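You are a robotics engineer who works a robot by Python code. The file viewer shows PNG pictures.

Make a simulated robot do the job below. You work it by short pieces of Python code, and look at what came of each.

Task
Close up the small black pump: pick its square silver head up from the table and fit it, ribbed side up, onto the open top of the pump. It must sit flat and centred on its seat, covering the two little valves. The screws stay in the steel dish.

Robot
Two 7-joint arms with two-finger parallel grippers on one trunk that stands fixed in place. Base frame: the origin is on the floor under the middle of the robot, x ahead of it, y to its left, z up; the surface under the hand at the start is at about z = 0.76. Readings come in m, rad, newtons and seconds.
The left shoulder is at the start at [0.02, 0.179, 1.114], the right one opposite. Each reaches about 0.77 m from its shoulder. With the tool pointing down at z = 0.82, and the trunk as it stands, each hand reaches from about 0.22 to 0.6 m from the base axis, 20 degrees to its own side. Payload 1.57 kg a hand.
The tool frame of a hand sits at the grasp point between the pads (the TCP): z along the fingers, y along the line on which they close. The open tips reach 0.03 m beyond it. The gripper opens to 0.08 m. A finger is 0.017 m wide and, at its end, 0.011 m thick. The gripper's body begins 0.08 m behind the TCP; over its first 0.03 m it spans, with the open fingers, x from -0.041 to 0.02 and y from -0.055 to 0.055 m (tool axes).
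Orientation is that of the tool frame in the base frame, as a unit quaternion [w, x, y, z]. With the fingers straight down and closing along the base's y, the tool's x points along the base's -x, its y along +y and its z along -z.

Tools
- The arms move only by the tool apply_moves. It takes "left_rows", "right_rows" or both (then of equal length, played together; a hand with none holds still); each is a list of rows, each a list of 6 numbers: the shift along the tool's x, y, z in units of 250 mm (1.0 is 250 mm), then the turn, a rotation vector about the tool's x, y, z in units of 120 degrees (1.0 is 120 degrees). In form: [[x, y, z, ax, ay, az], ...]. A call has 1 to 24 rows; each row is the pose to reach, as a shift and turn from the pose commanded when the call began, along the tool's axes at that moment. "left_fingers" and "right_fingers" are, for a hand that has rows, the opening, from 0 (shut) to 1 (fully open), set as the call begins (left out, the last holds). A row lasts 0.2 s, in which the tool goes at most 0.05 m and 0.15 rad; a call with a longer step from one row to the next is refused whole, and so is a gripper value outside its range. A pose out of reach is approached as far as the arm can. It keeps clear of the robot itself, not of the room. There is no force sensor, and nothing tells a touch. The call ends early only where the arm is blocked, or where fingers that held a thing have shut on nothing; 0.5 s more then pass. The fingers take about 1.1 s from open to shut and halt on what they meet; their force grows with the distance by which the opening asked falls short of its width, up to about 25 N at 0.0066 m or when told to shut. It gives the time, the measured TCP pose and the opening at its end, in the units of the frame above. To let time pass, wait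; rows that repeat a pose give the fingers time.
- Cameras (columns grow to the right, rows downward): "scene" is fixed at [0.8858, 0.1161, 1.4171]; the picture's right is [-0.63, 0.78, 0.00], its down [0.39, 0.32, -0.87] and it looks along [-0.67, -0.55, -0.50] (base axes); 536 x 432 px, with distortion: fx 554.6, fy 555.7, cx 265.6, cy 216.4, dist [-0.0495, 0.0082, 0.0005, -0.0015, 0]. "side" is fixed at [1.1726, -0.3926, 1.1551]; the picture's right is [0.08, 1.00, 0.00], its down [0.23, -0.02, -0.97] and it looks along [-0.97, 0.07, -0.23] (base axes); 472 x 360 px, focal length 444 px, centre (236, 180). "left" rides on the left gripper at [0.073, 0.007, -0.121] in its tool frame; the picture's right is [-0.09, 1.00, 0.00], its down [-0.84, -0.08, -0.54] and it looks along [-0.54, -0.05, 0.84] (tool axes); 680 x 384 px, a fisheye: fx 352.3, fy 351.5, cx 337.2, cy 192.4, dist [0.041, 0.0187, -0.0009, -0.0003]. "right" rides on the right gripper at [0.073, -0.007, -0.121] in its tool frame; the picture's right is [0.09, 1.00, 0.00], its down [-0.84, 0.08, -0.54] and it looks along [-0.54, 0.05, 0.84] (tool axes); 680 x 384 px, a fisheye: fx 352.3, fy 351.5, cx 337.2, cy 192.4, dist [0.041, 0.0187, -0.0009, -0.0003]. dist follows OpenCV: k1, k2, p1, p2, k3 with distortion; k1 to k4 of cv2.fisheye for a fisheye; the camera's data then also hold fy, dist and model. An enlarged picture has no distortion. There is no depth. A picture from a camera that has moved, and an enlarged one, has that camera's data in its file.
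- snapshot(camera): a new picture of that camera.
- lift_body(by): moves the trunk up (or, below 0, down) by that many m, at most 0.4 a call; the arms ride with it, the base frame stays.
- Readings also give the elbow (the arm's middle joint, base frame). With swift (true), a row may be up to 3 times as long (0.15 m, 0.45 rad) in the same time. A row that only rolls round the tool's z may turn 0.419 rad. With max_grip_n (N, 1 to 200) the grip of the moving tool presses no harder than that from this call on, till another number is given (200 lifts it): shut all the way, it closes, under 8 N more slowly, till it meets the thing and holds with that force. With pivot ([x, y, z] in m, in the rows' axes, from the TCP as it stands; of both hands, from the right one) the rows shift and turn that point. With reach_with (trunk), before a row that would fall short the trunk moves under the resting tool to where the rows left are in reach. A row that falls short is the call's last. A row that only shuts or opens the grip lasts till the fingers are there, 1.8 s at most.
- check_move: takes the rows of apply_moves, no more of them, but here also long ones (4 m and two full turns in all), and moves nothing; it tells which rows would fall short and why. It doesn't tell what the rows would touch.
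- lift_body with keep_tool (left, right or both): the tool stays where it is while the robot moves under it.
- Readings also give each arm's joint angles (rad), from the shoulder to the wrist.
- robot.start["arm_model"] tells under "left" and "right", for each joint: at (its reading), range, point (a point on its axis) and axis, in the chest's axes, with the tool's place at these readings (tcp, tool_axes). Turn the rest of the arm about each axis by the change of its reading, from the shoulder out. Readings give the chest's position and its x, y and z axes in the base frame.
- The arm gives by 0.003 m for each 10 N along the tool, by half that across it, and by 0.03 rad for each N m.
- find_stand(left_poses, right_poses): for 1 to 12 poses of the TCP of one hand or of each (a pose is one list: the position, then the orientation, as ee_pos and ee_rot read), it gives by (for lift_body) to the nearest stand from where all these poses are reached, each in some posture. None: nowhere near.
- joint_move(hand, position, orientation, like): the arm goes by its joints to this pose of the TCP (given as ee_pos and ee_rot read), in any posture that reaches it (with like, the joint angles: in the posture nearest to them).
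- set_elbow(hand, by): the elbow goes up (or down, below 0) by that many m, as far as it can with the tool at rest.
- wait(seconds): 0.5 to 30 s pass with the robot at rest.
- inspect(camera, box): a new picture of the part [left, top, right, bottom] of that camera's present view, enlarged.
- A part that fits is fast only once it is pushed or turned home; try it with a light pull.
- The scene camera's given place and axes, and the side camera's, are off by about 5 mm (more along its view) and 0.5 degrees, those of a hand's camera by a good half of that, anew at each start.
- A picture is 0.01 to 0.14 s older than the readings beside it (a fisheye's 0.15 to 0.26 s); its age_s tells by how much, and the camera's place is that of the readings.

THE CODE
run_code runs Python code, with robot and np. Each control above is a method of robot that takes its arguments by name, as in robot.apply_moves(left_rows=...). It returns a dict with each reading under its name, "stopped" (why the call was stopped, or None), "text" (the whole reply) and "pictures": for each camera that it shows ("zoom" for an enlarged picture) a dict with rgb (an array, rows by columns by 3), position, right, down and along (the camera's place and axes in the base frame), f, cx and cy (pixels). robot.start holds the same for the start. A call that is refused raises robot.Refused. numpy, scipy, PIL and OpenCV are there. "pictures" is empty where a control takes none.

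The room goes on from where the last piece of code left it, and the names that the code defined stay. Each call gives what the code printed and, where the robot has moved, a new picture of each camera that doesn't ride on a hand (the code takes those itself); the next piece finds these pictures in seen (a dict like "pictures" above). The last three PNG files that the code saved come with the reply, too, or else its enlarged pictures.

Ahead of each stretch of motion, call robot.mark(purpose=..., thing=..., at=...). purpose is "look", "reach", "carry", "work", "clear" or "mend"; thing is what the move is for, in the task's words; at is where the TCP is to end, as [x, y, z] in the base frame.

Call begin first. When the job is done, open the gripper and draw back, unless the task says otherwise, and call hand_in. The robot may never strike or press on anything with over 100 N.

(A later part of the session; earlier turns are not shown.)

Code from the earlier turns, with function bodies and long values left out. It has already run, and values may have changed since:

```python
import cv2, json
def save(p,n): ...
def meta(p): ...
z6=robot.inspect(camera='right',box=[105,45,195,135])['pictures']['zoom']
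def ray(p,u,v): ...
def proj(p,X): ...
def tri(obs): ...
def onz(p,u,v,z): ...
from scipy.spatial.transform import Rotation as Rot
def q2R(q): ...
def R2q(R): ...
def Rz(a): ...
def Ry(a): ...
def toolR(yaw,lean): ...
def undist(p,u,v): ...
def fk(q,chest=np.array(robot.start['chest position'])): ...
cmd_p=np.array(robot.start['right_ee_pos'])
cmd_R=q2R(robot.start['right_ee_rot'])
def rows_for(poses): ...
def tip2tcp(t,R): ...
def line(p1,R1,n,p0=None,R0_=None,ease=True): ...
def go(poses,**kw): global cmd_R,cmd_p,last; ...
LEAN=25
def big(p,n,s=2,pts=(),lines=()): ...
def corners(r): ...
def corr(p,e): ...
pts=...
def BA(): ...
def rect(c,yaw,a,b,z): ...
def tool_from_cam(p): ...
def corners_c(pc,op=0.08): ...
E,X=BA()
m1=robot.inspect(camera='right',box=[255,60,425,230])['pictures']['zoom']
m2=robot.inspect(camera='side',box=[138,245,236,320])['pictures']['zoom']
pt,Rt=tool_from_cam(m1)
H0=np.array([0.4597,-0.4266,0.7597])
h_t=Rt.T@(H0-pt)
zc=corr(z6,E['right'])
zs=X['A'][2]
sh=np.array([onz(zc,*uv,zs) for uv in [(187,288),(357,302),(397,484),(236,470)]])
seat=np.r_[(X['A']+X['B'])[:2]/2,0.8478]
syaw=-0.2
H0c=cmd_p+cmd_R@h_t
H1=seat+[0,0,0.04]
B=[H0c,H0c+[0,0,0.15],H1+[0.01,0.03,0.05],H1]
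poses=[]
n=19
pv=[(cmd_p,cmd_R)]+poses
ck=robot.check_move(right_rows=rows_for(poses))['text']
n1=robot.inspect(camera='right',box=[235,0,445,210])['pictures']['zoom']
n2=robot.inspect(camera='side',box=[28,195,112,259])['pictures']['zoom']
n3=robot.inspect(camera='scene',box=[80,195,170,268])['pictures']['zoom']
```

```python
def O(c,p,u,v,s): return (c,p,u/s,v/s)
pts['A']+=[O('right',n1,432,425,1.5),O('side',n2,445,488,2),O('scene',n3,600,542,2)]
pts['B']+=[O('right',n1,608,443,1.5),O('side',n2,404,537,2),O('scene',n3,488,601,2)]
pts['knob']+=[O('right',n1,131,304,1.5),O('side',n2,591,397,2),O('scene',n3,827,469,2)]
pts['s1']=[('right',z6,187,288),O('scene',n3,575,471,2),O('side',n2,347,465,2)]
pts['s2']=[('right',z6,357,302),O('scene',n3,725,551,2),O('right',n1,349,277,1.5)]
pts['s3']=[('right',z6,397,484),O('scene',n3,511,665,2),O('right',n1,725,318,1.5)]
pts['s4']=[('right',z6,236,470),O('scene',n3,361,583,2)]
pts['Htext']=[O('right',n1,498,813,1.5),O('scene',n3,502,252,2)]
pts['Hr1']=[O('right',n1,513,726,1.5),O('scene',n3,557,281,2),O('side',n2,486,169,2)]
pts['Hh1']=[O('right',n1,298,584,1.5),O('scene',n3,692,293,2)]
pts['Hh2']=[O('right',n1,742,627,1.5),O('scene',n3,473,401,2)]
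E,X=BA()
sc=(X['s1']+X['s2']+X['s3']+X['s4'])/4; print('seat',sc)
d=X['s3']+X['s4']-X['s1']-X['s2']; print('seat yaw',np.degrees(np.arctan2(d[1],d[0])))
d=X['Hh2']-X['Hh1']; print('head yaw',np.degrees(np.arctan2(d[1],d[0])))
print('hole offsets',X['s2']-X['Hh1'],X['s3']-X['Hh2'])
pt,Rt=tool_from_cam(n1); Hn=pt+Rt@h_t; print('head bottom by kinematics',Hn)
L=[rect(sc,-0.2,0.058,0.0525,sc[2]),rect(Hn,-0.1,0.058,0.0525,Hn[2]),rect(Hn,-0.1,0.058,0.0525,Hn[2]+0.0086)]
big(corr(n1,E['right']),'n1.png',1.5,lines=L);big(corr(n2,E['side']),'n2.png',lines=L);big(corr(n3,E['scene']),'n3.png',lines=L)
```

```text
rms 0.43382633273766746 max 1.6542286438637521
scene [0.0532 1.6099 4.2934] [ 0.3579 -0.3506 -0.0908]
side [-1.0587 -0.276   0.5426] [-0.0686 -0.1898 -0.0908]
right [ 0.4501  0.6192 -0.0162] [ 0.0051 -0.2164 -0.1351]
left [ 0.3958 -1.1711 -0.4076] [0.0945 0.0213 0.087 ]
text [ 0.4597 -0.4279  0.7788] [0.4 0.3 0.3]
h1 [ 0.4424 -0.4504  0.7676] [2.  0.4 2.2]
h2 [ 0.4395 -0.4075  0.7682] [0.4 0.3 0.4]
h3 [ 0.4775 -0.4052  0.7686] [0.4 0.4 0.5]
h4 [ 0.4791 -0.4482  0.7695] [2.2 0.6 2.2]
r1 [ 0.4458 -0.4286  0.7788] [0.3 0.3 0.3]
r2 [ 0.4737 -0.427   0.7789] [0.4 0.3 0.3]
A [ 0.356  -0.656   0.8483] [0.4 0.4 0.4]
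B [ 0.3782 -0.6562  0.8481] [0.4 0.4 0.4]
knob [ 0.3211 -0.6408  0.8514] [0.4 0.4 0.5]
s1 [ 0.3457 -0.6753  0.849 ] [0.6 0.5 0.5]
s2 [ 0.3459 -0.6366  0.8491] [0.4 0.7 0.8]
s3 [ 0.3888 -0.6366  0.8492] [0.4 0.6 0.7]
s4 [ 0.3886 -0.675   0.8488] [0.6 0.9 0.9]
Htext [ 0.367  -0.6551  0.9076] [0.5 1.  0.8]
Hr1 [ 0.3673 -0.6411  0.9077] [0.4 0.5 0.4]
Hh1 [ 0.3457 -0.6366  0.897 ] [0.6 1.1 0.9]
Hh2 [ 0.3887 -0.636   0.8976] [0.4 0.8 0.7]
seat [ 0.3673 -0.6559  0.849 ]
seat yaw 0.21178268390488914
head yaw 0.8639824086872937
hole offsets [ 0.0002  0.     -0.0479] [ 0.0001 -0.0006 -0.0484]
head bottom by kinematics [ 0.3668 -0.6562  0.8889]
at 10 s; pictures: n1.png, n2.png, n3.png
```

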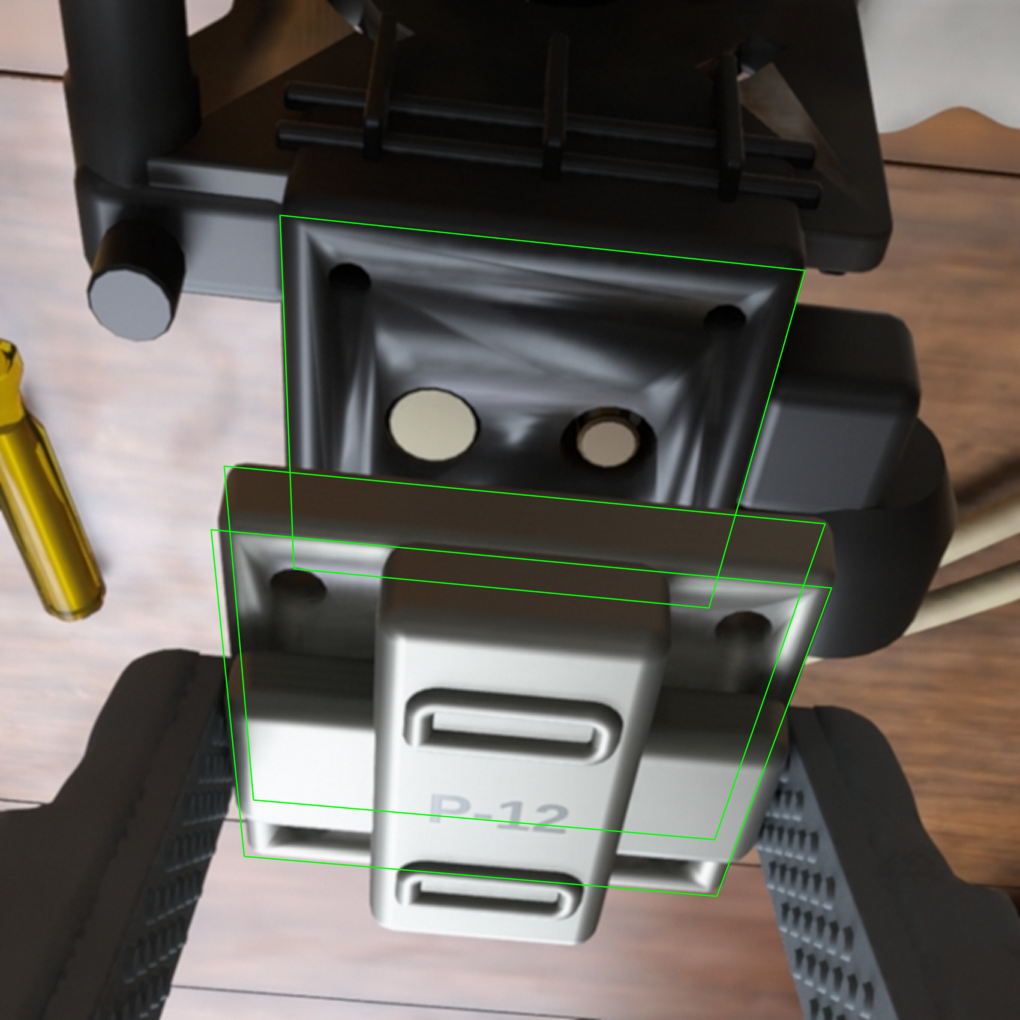

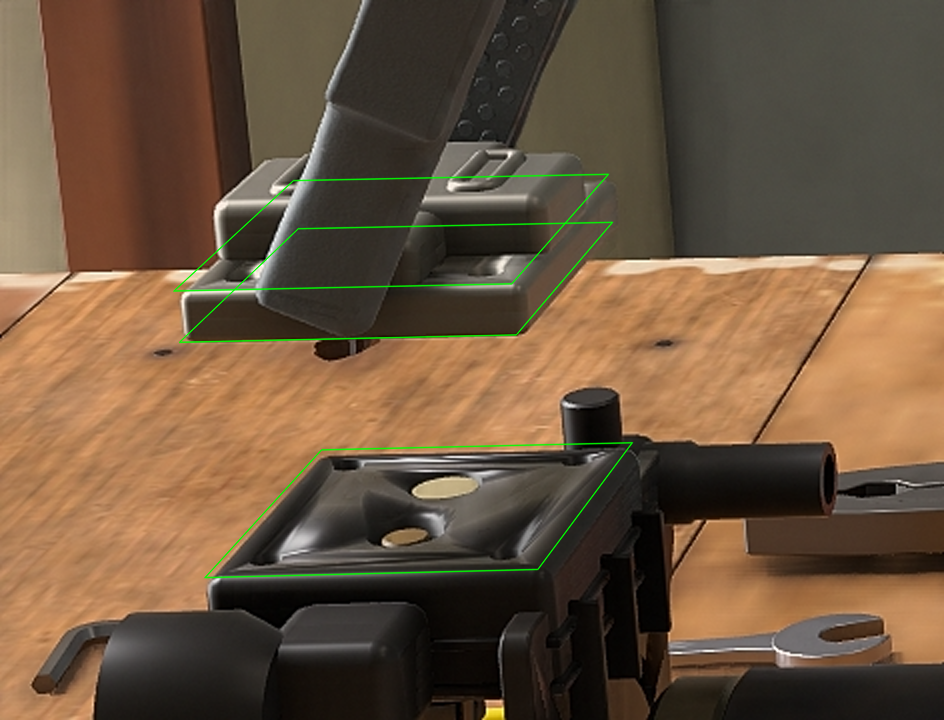

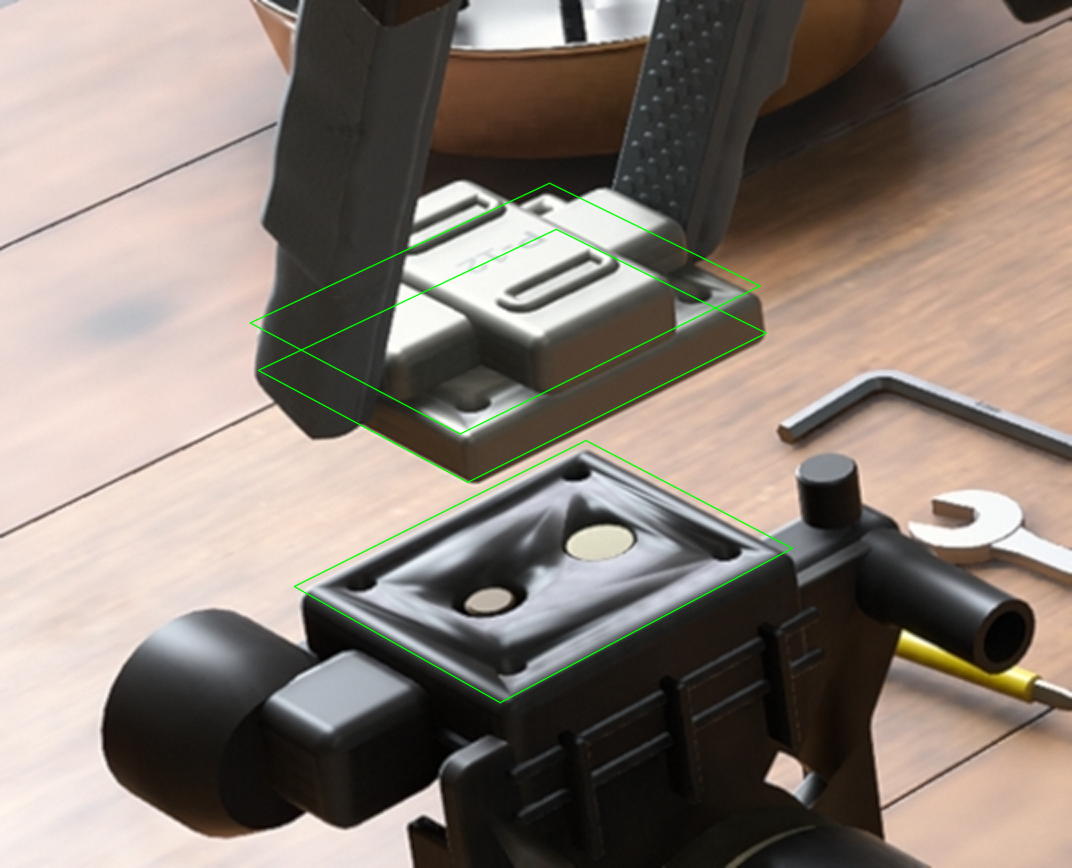

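```python
p0=cmd_p.copy(); Rp=cmd_R.copy()
dz=[0.005,0.014,0.023,0.030,0.0345,0.0375,0.0393,0.0403,0.0408]
poses=[(p0+np.array([0.0001,-0.0001,0])-[0,0,d],Rp) for d in dz]
robot.mark(purpose='carry',thing='square silver pump head',at=[float(v) for v in poses[-1][0]])
r5=go(poses)
o1=robot.inspect(camera='right',box=[235,0,445,210])['pictures']['zoom']; big(o1,'n1.png',1.5)
o2=robot.inspect(camera='side',box=[28,205,112,269])['pictures']['zoom']; big(o2,'n2.png')
o3=robot.inspect(camera='scene',box=[80,205,170,278])['pictures']['zoom']; big(o3,'n3.png')
print(tool_from_cam(o1),cmd_p)
```

```text
stopped None t 11.8 pos [0.3669, -0.6472, 0.8839] err mm [-0.1035 -0.1365  2.3972] rot err deg [-0.0049 -0.0351  0.0417] open 0.0574
[-0.922, 2.098, 0.115, 1.028, 1.887, -0.935, 1.372] [0.1563, -0.4268, 1.1804] [-0.0007, -0.0011, 1.1136]
(array([ 0.3674, -0.6479,  0.8842]), array([[ 0.0014,  1.    ,  0.0021],
       [ 0.9055, -0.0004, -0.4243],
       [-0.4243,  0.0025, -0.9055]])) [ 0.367  -0.6471  0.8815]
at 12 s; pictures: scene, side, n1.png, n2.png, n3.png
```

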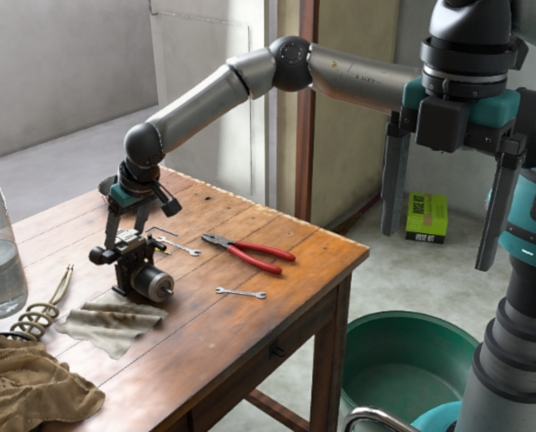

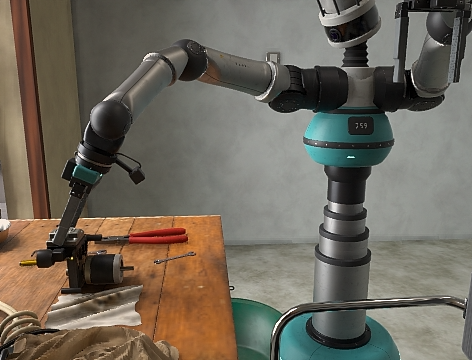

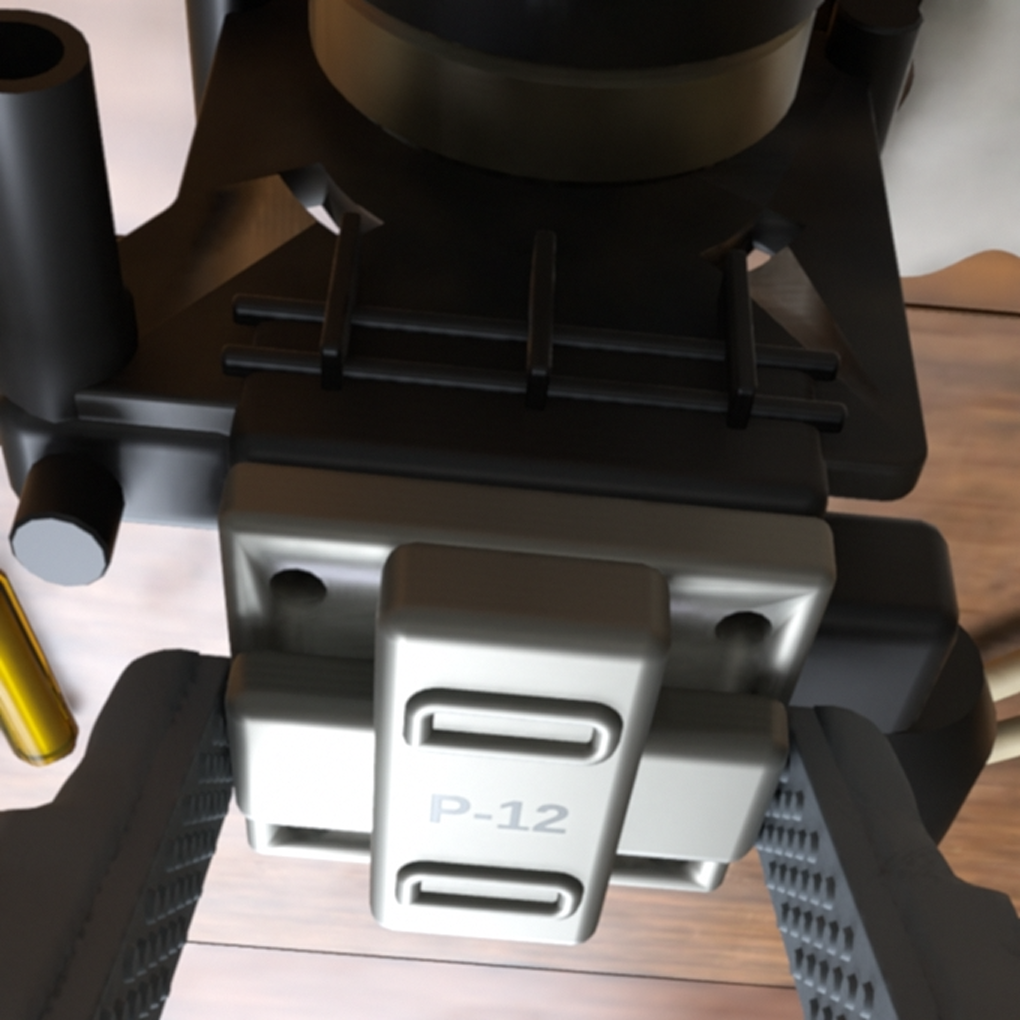

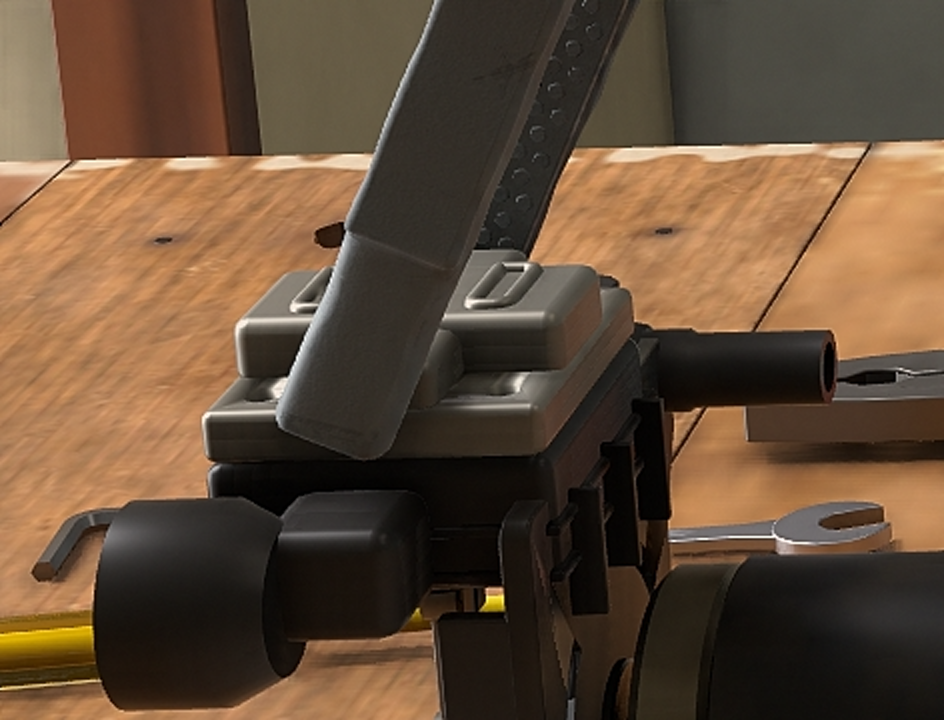

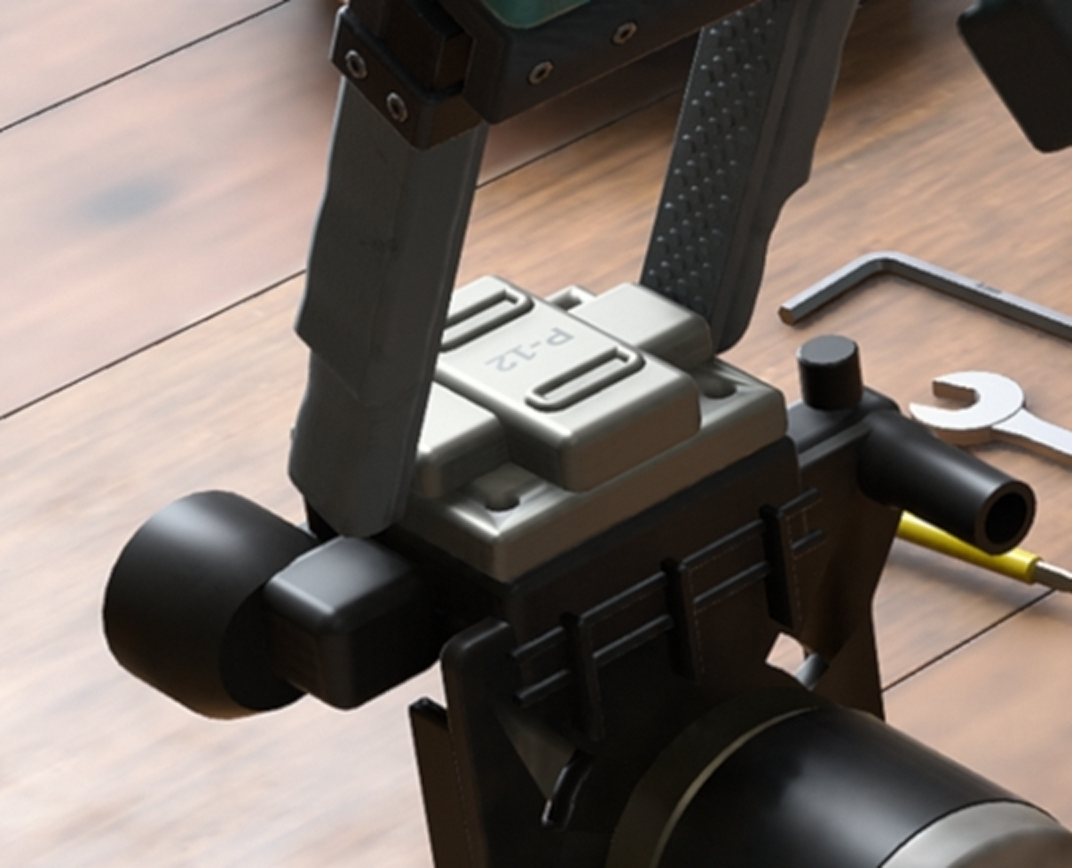

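```python
def gam(p,box,s,g=0.55):
    a=p['rgb'][box[1]:box[3],box[0]:box[2]].astype(np.float32)/255
    return (np.clip(cv2.resize(a,None,fx=s,fy=s,interpolation=cv2.INTER_CUBIC),0,1)**g*255).astype(np.uint8)
q2=robot.inspect(camera='side',box=[42,228,90,264])['pictures']['zoom']; save(gam(q2,[0,0,472,360],2.5),'n2.png')
q3=robot.inspect(camera='scene',box=[102,228,152,268])['pictures']['zoom']; save(gam(q3,[0,0,536,434],2),'n3.png')
print(q2['f'],q3['f'])
def joint(z1_,z2_): return tri([(corr(p,E[c]),u,v) for c,p,u,v in (z1_,z2_)])
print(joint(O('right',o1,298,584,1.5),O('scene',o3,714,388,2)),X['s2'])
print(joint(O('right',o1,742,627,1.5),O('scene',o3,502,501,2)),X['s3'])
print(joint(O('right',o1,60,551,1.5),O('scene',o3,829,350,2)),X['knob'])
```

```text
4365.0 5892.0
(array([ 0.3458, -0.6385,  0.8567]), [0.1, 0.1]) [ 0.3459 -0.6366  0.8491]
(array([ 0.3891, -0.6372,  0.8577]), [0.3, 0.3]) [ 0.3888 -0.6366  0.8492]
(array([ 0.3212, -0.6411,  0.8517]), [0.6, 0.6]) [ 0.3211 -0.6408  0.8514]
at 12 s; pictures: n2.png, n3.png
```

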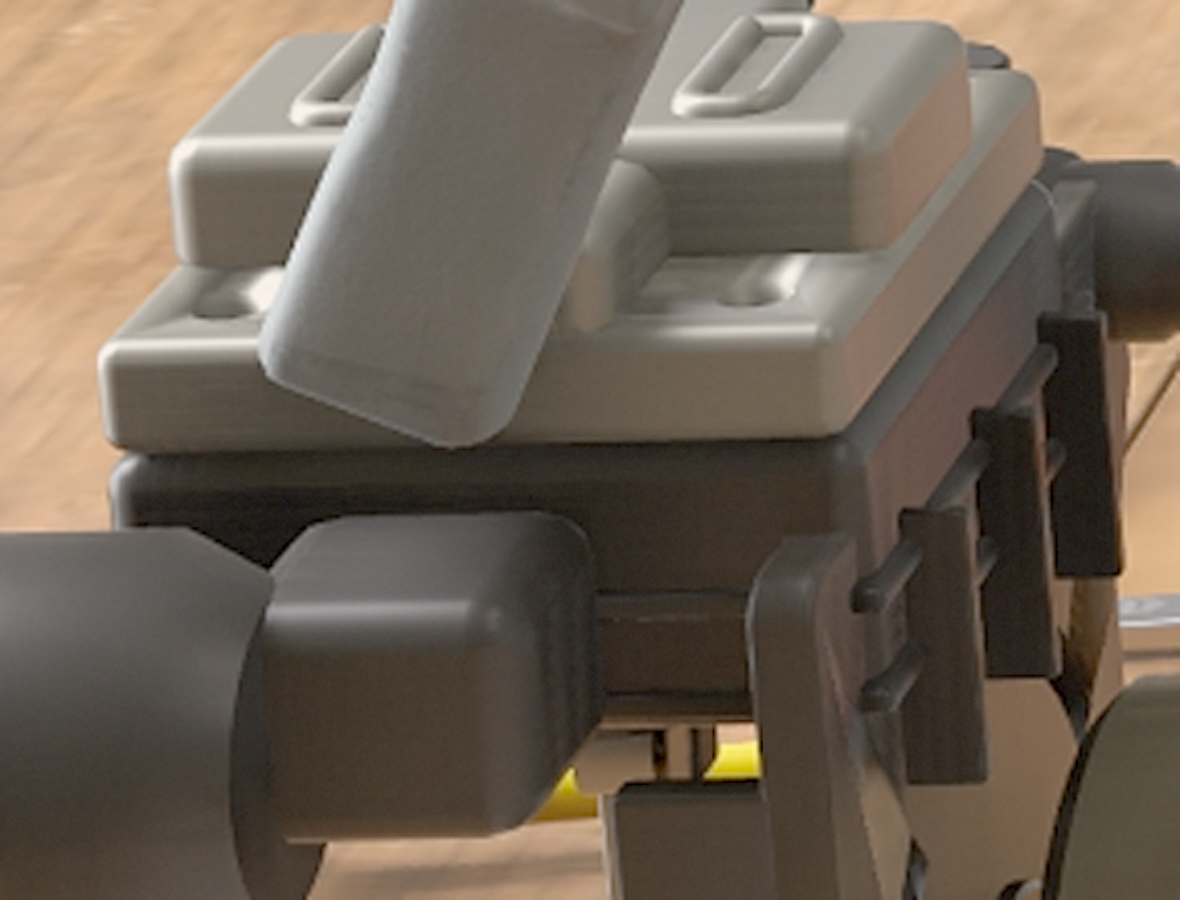

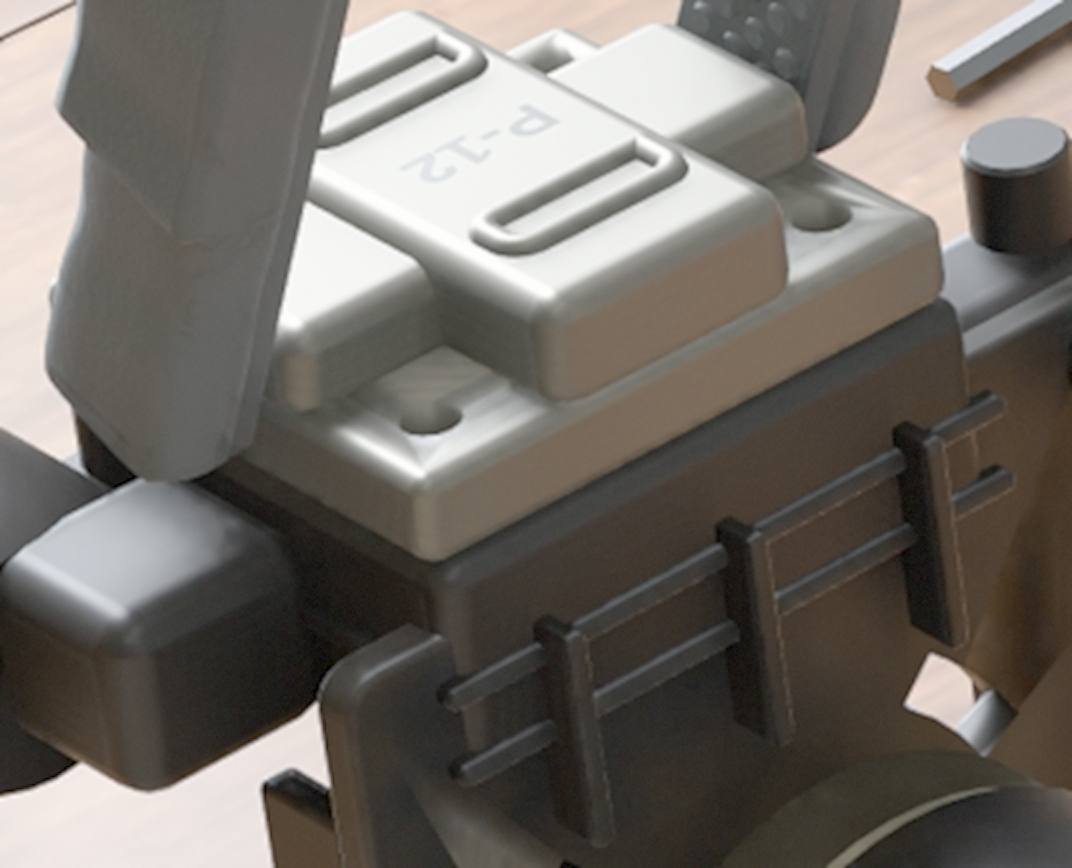

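```python
pend=cmd_p-0.13*Rp[:,2]+np.array([0,0,0.02])
robot.mark(purpose='clear',thing='square silver pump head',at=[float(v) for v in pend])
r6=go([(cmd_p,cmd_R)],right_fingers=1.0)
if r6['right_opening']>0.07:
    r7=go(line(pend,Rp,7))
e1=robot.inspect(camera='right',box=[275,20,405,150])['pictures']['zoom']; save(gam(e1,[0,0,680,680],1.5,0.7),'n1.png')
e2=robot.inspect(camera='side',box=[42,228,90,264])['pictures']['zoom']; save(gam(e2,[0,0,472,360],2.5),'n2.png')
e3=robot.inspect(camera='scene',box=[102,228,152,268])['pictures']['zoom']; save(gam(e3,[0,0,536,434],2),'n3.png')
```

```text
stopped None t 12.6 pos [0.367, -0.6476, 0.8813] err mm [-0.0035 -0.5365 -0.2028] rot err deg [-0.0049 -0.0351  0.0417] open 0.08
[-0.923, 2.096, 0.115, 1.028, 1.887, -0.934, 1.374] [0.1543, -0.4291, 1.1828] [-0.0008, -0.001, 1.1136]
stopped None t 14.4 pos [0.367, -0.5908, 1.0217] err mm [-0.1952  1.3234  2.3772] rot err deg [-0.0049 -0.0351  0.0417] open 0.08
[-0.421, 2.217, -0.038, 1.274, 1.862, -1.225, 1.442] [0.114, -0.4129, 1.262] [0.0002, 0.0004, 1.1151]
at 14 s; pictures: scene, side, n1.png, n2.png, n3.png
```

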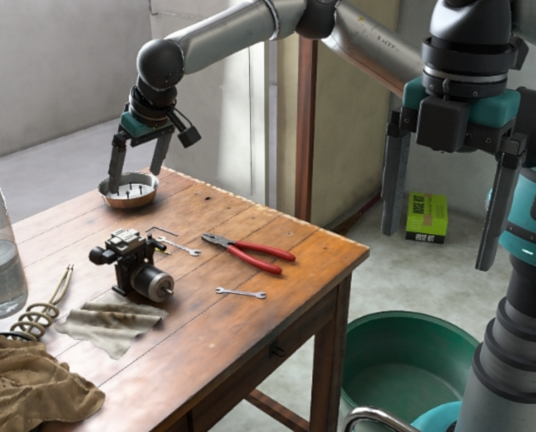

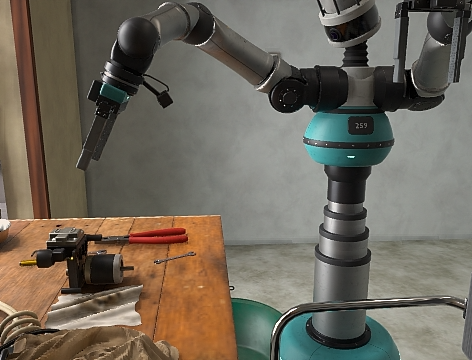

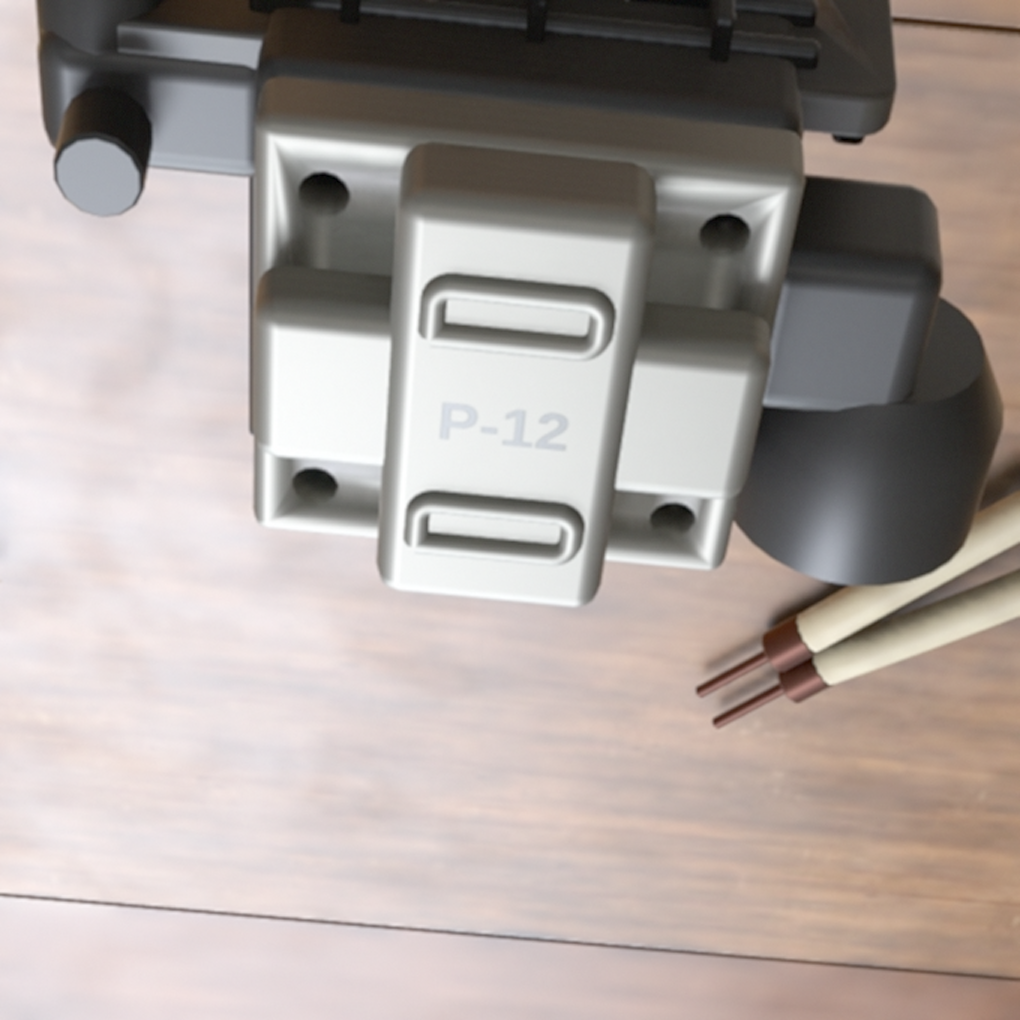

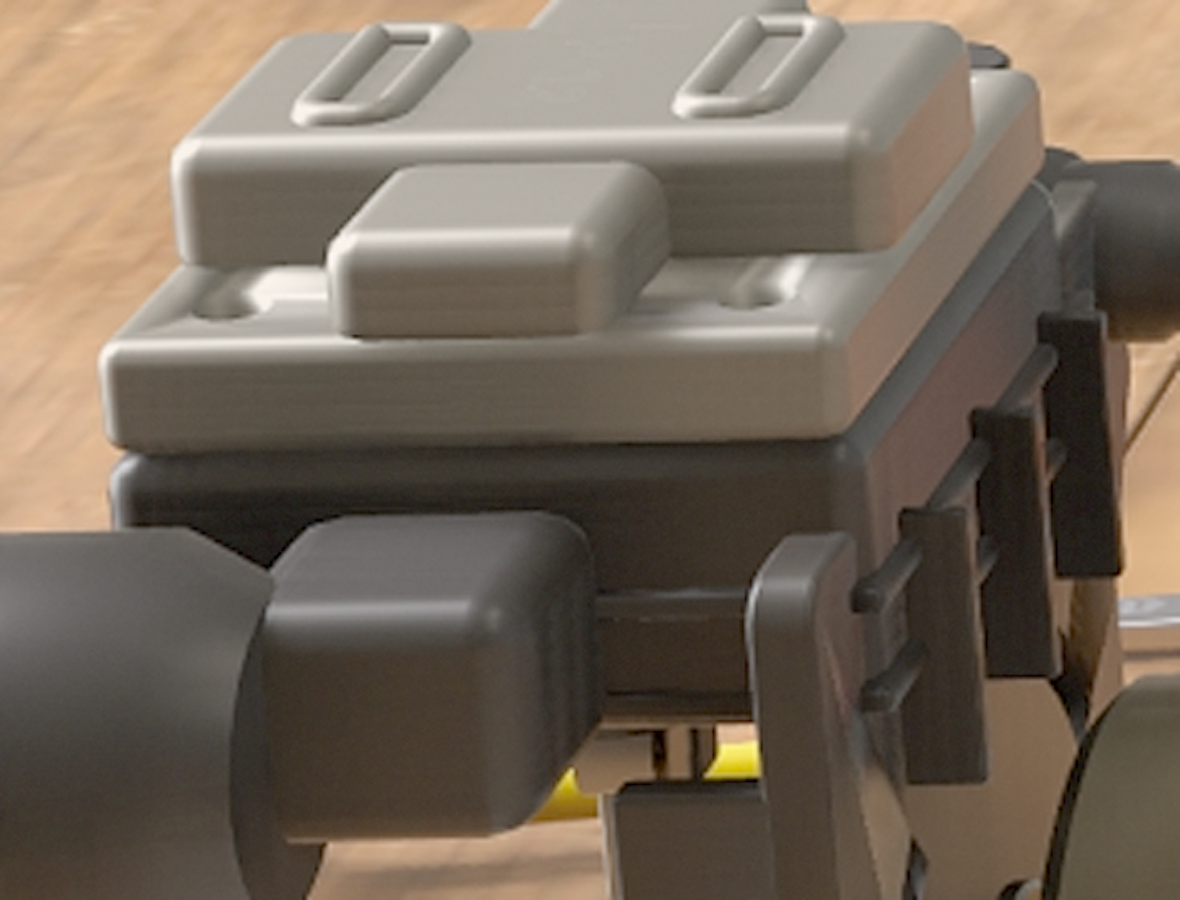

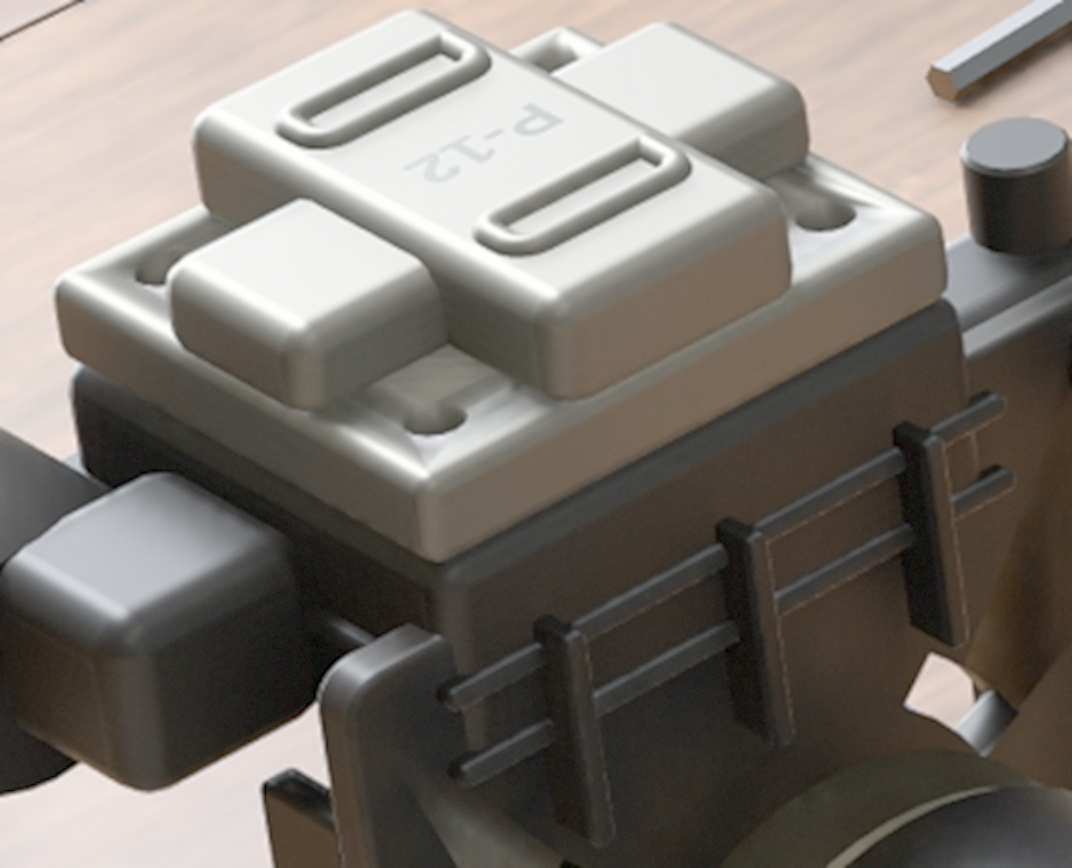

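Request:
hand_in()

```text
Handed in.
```

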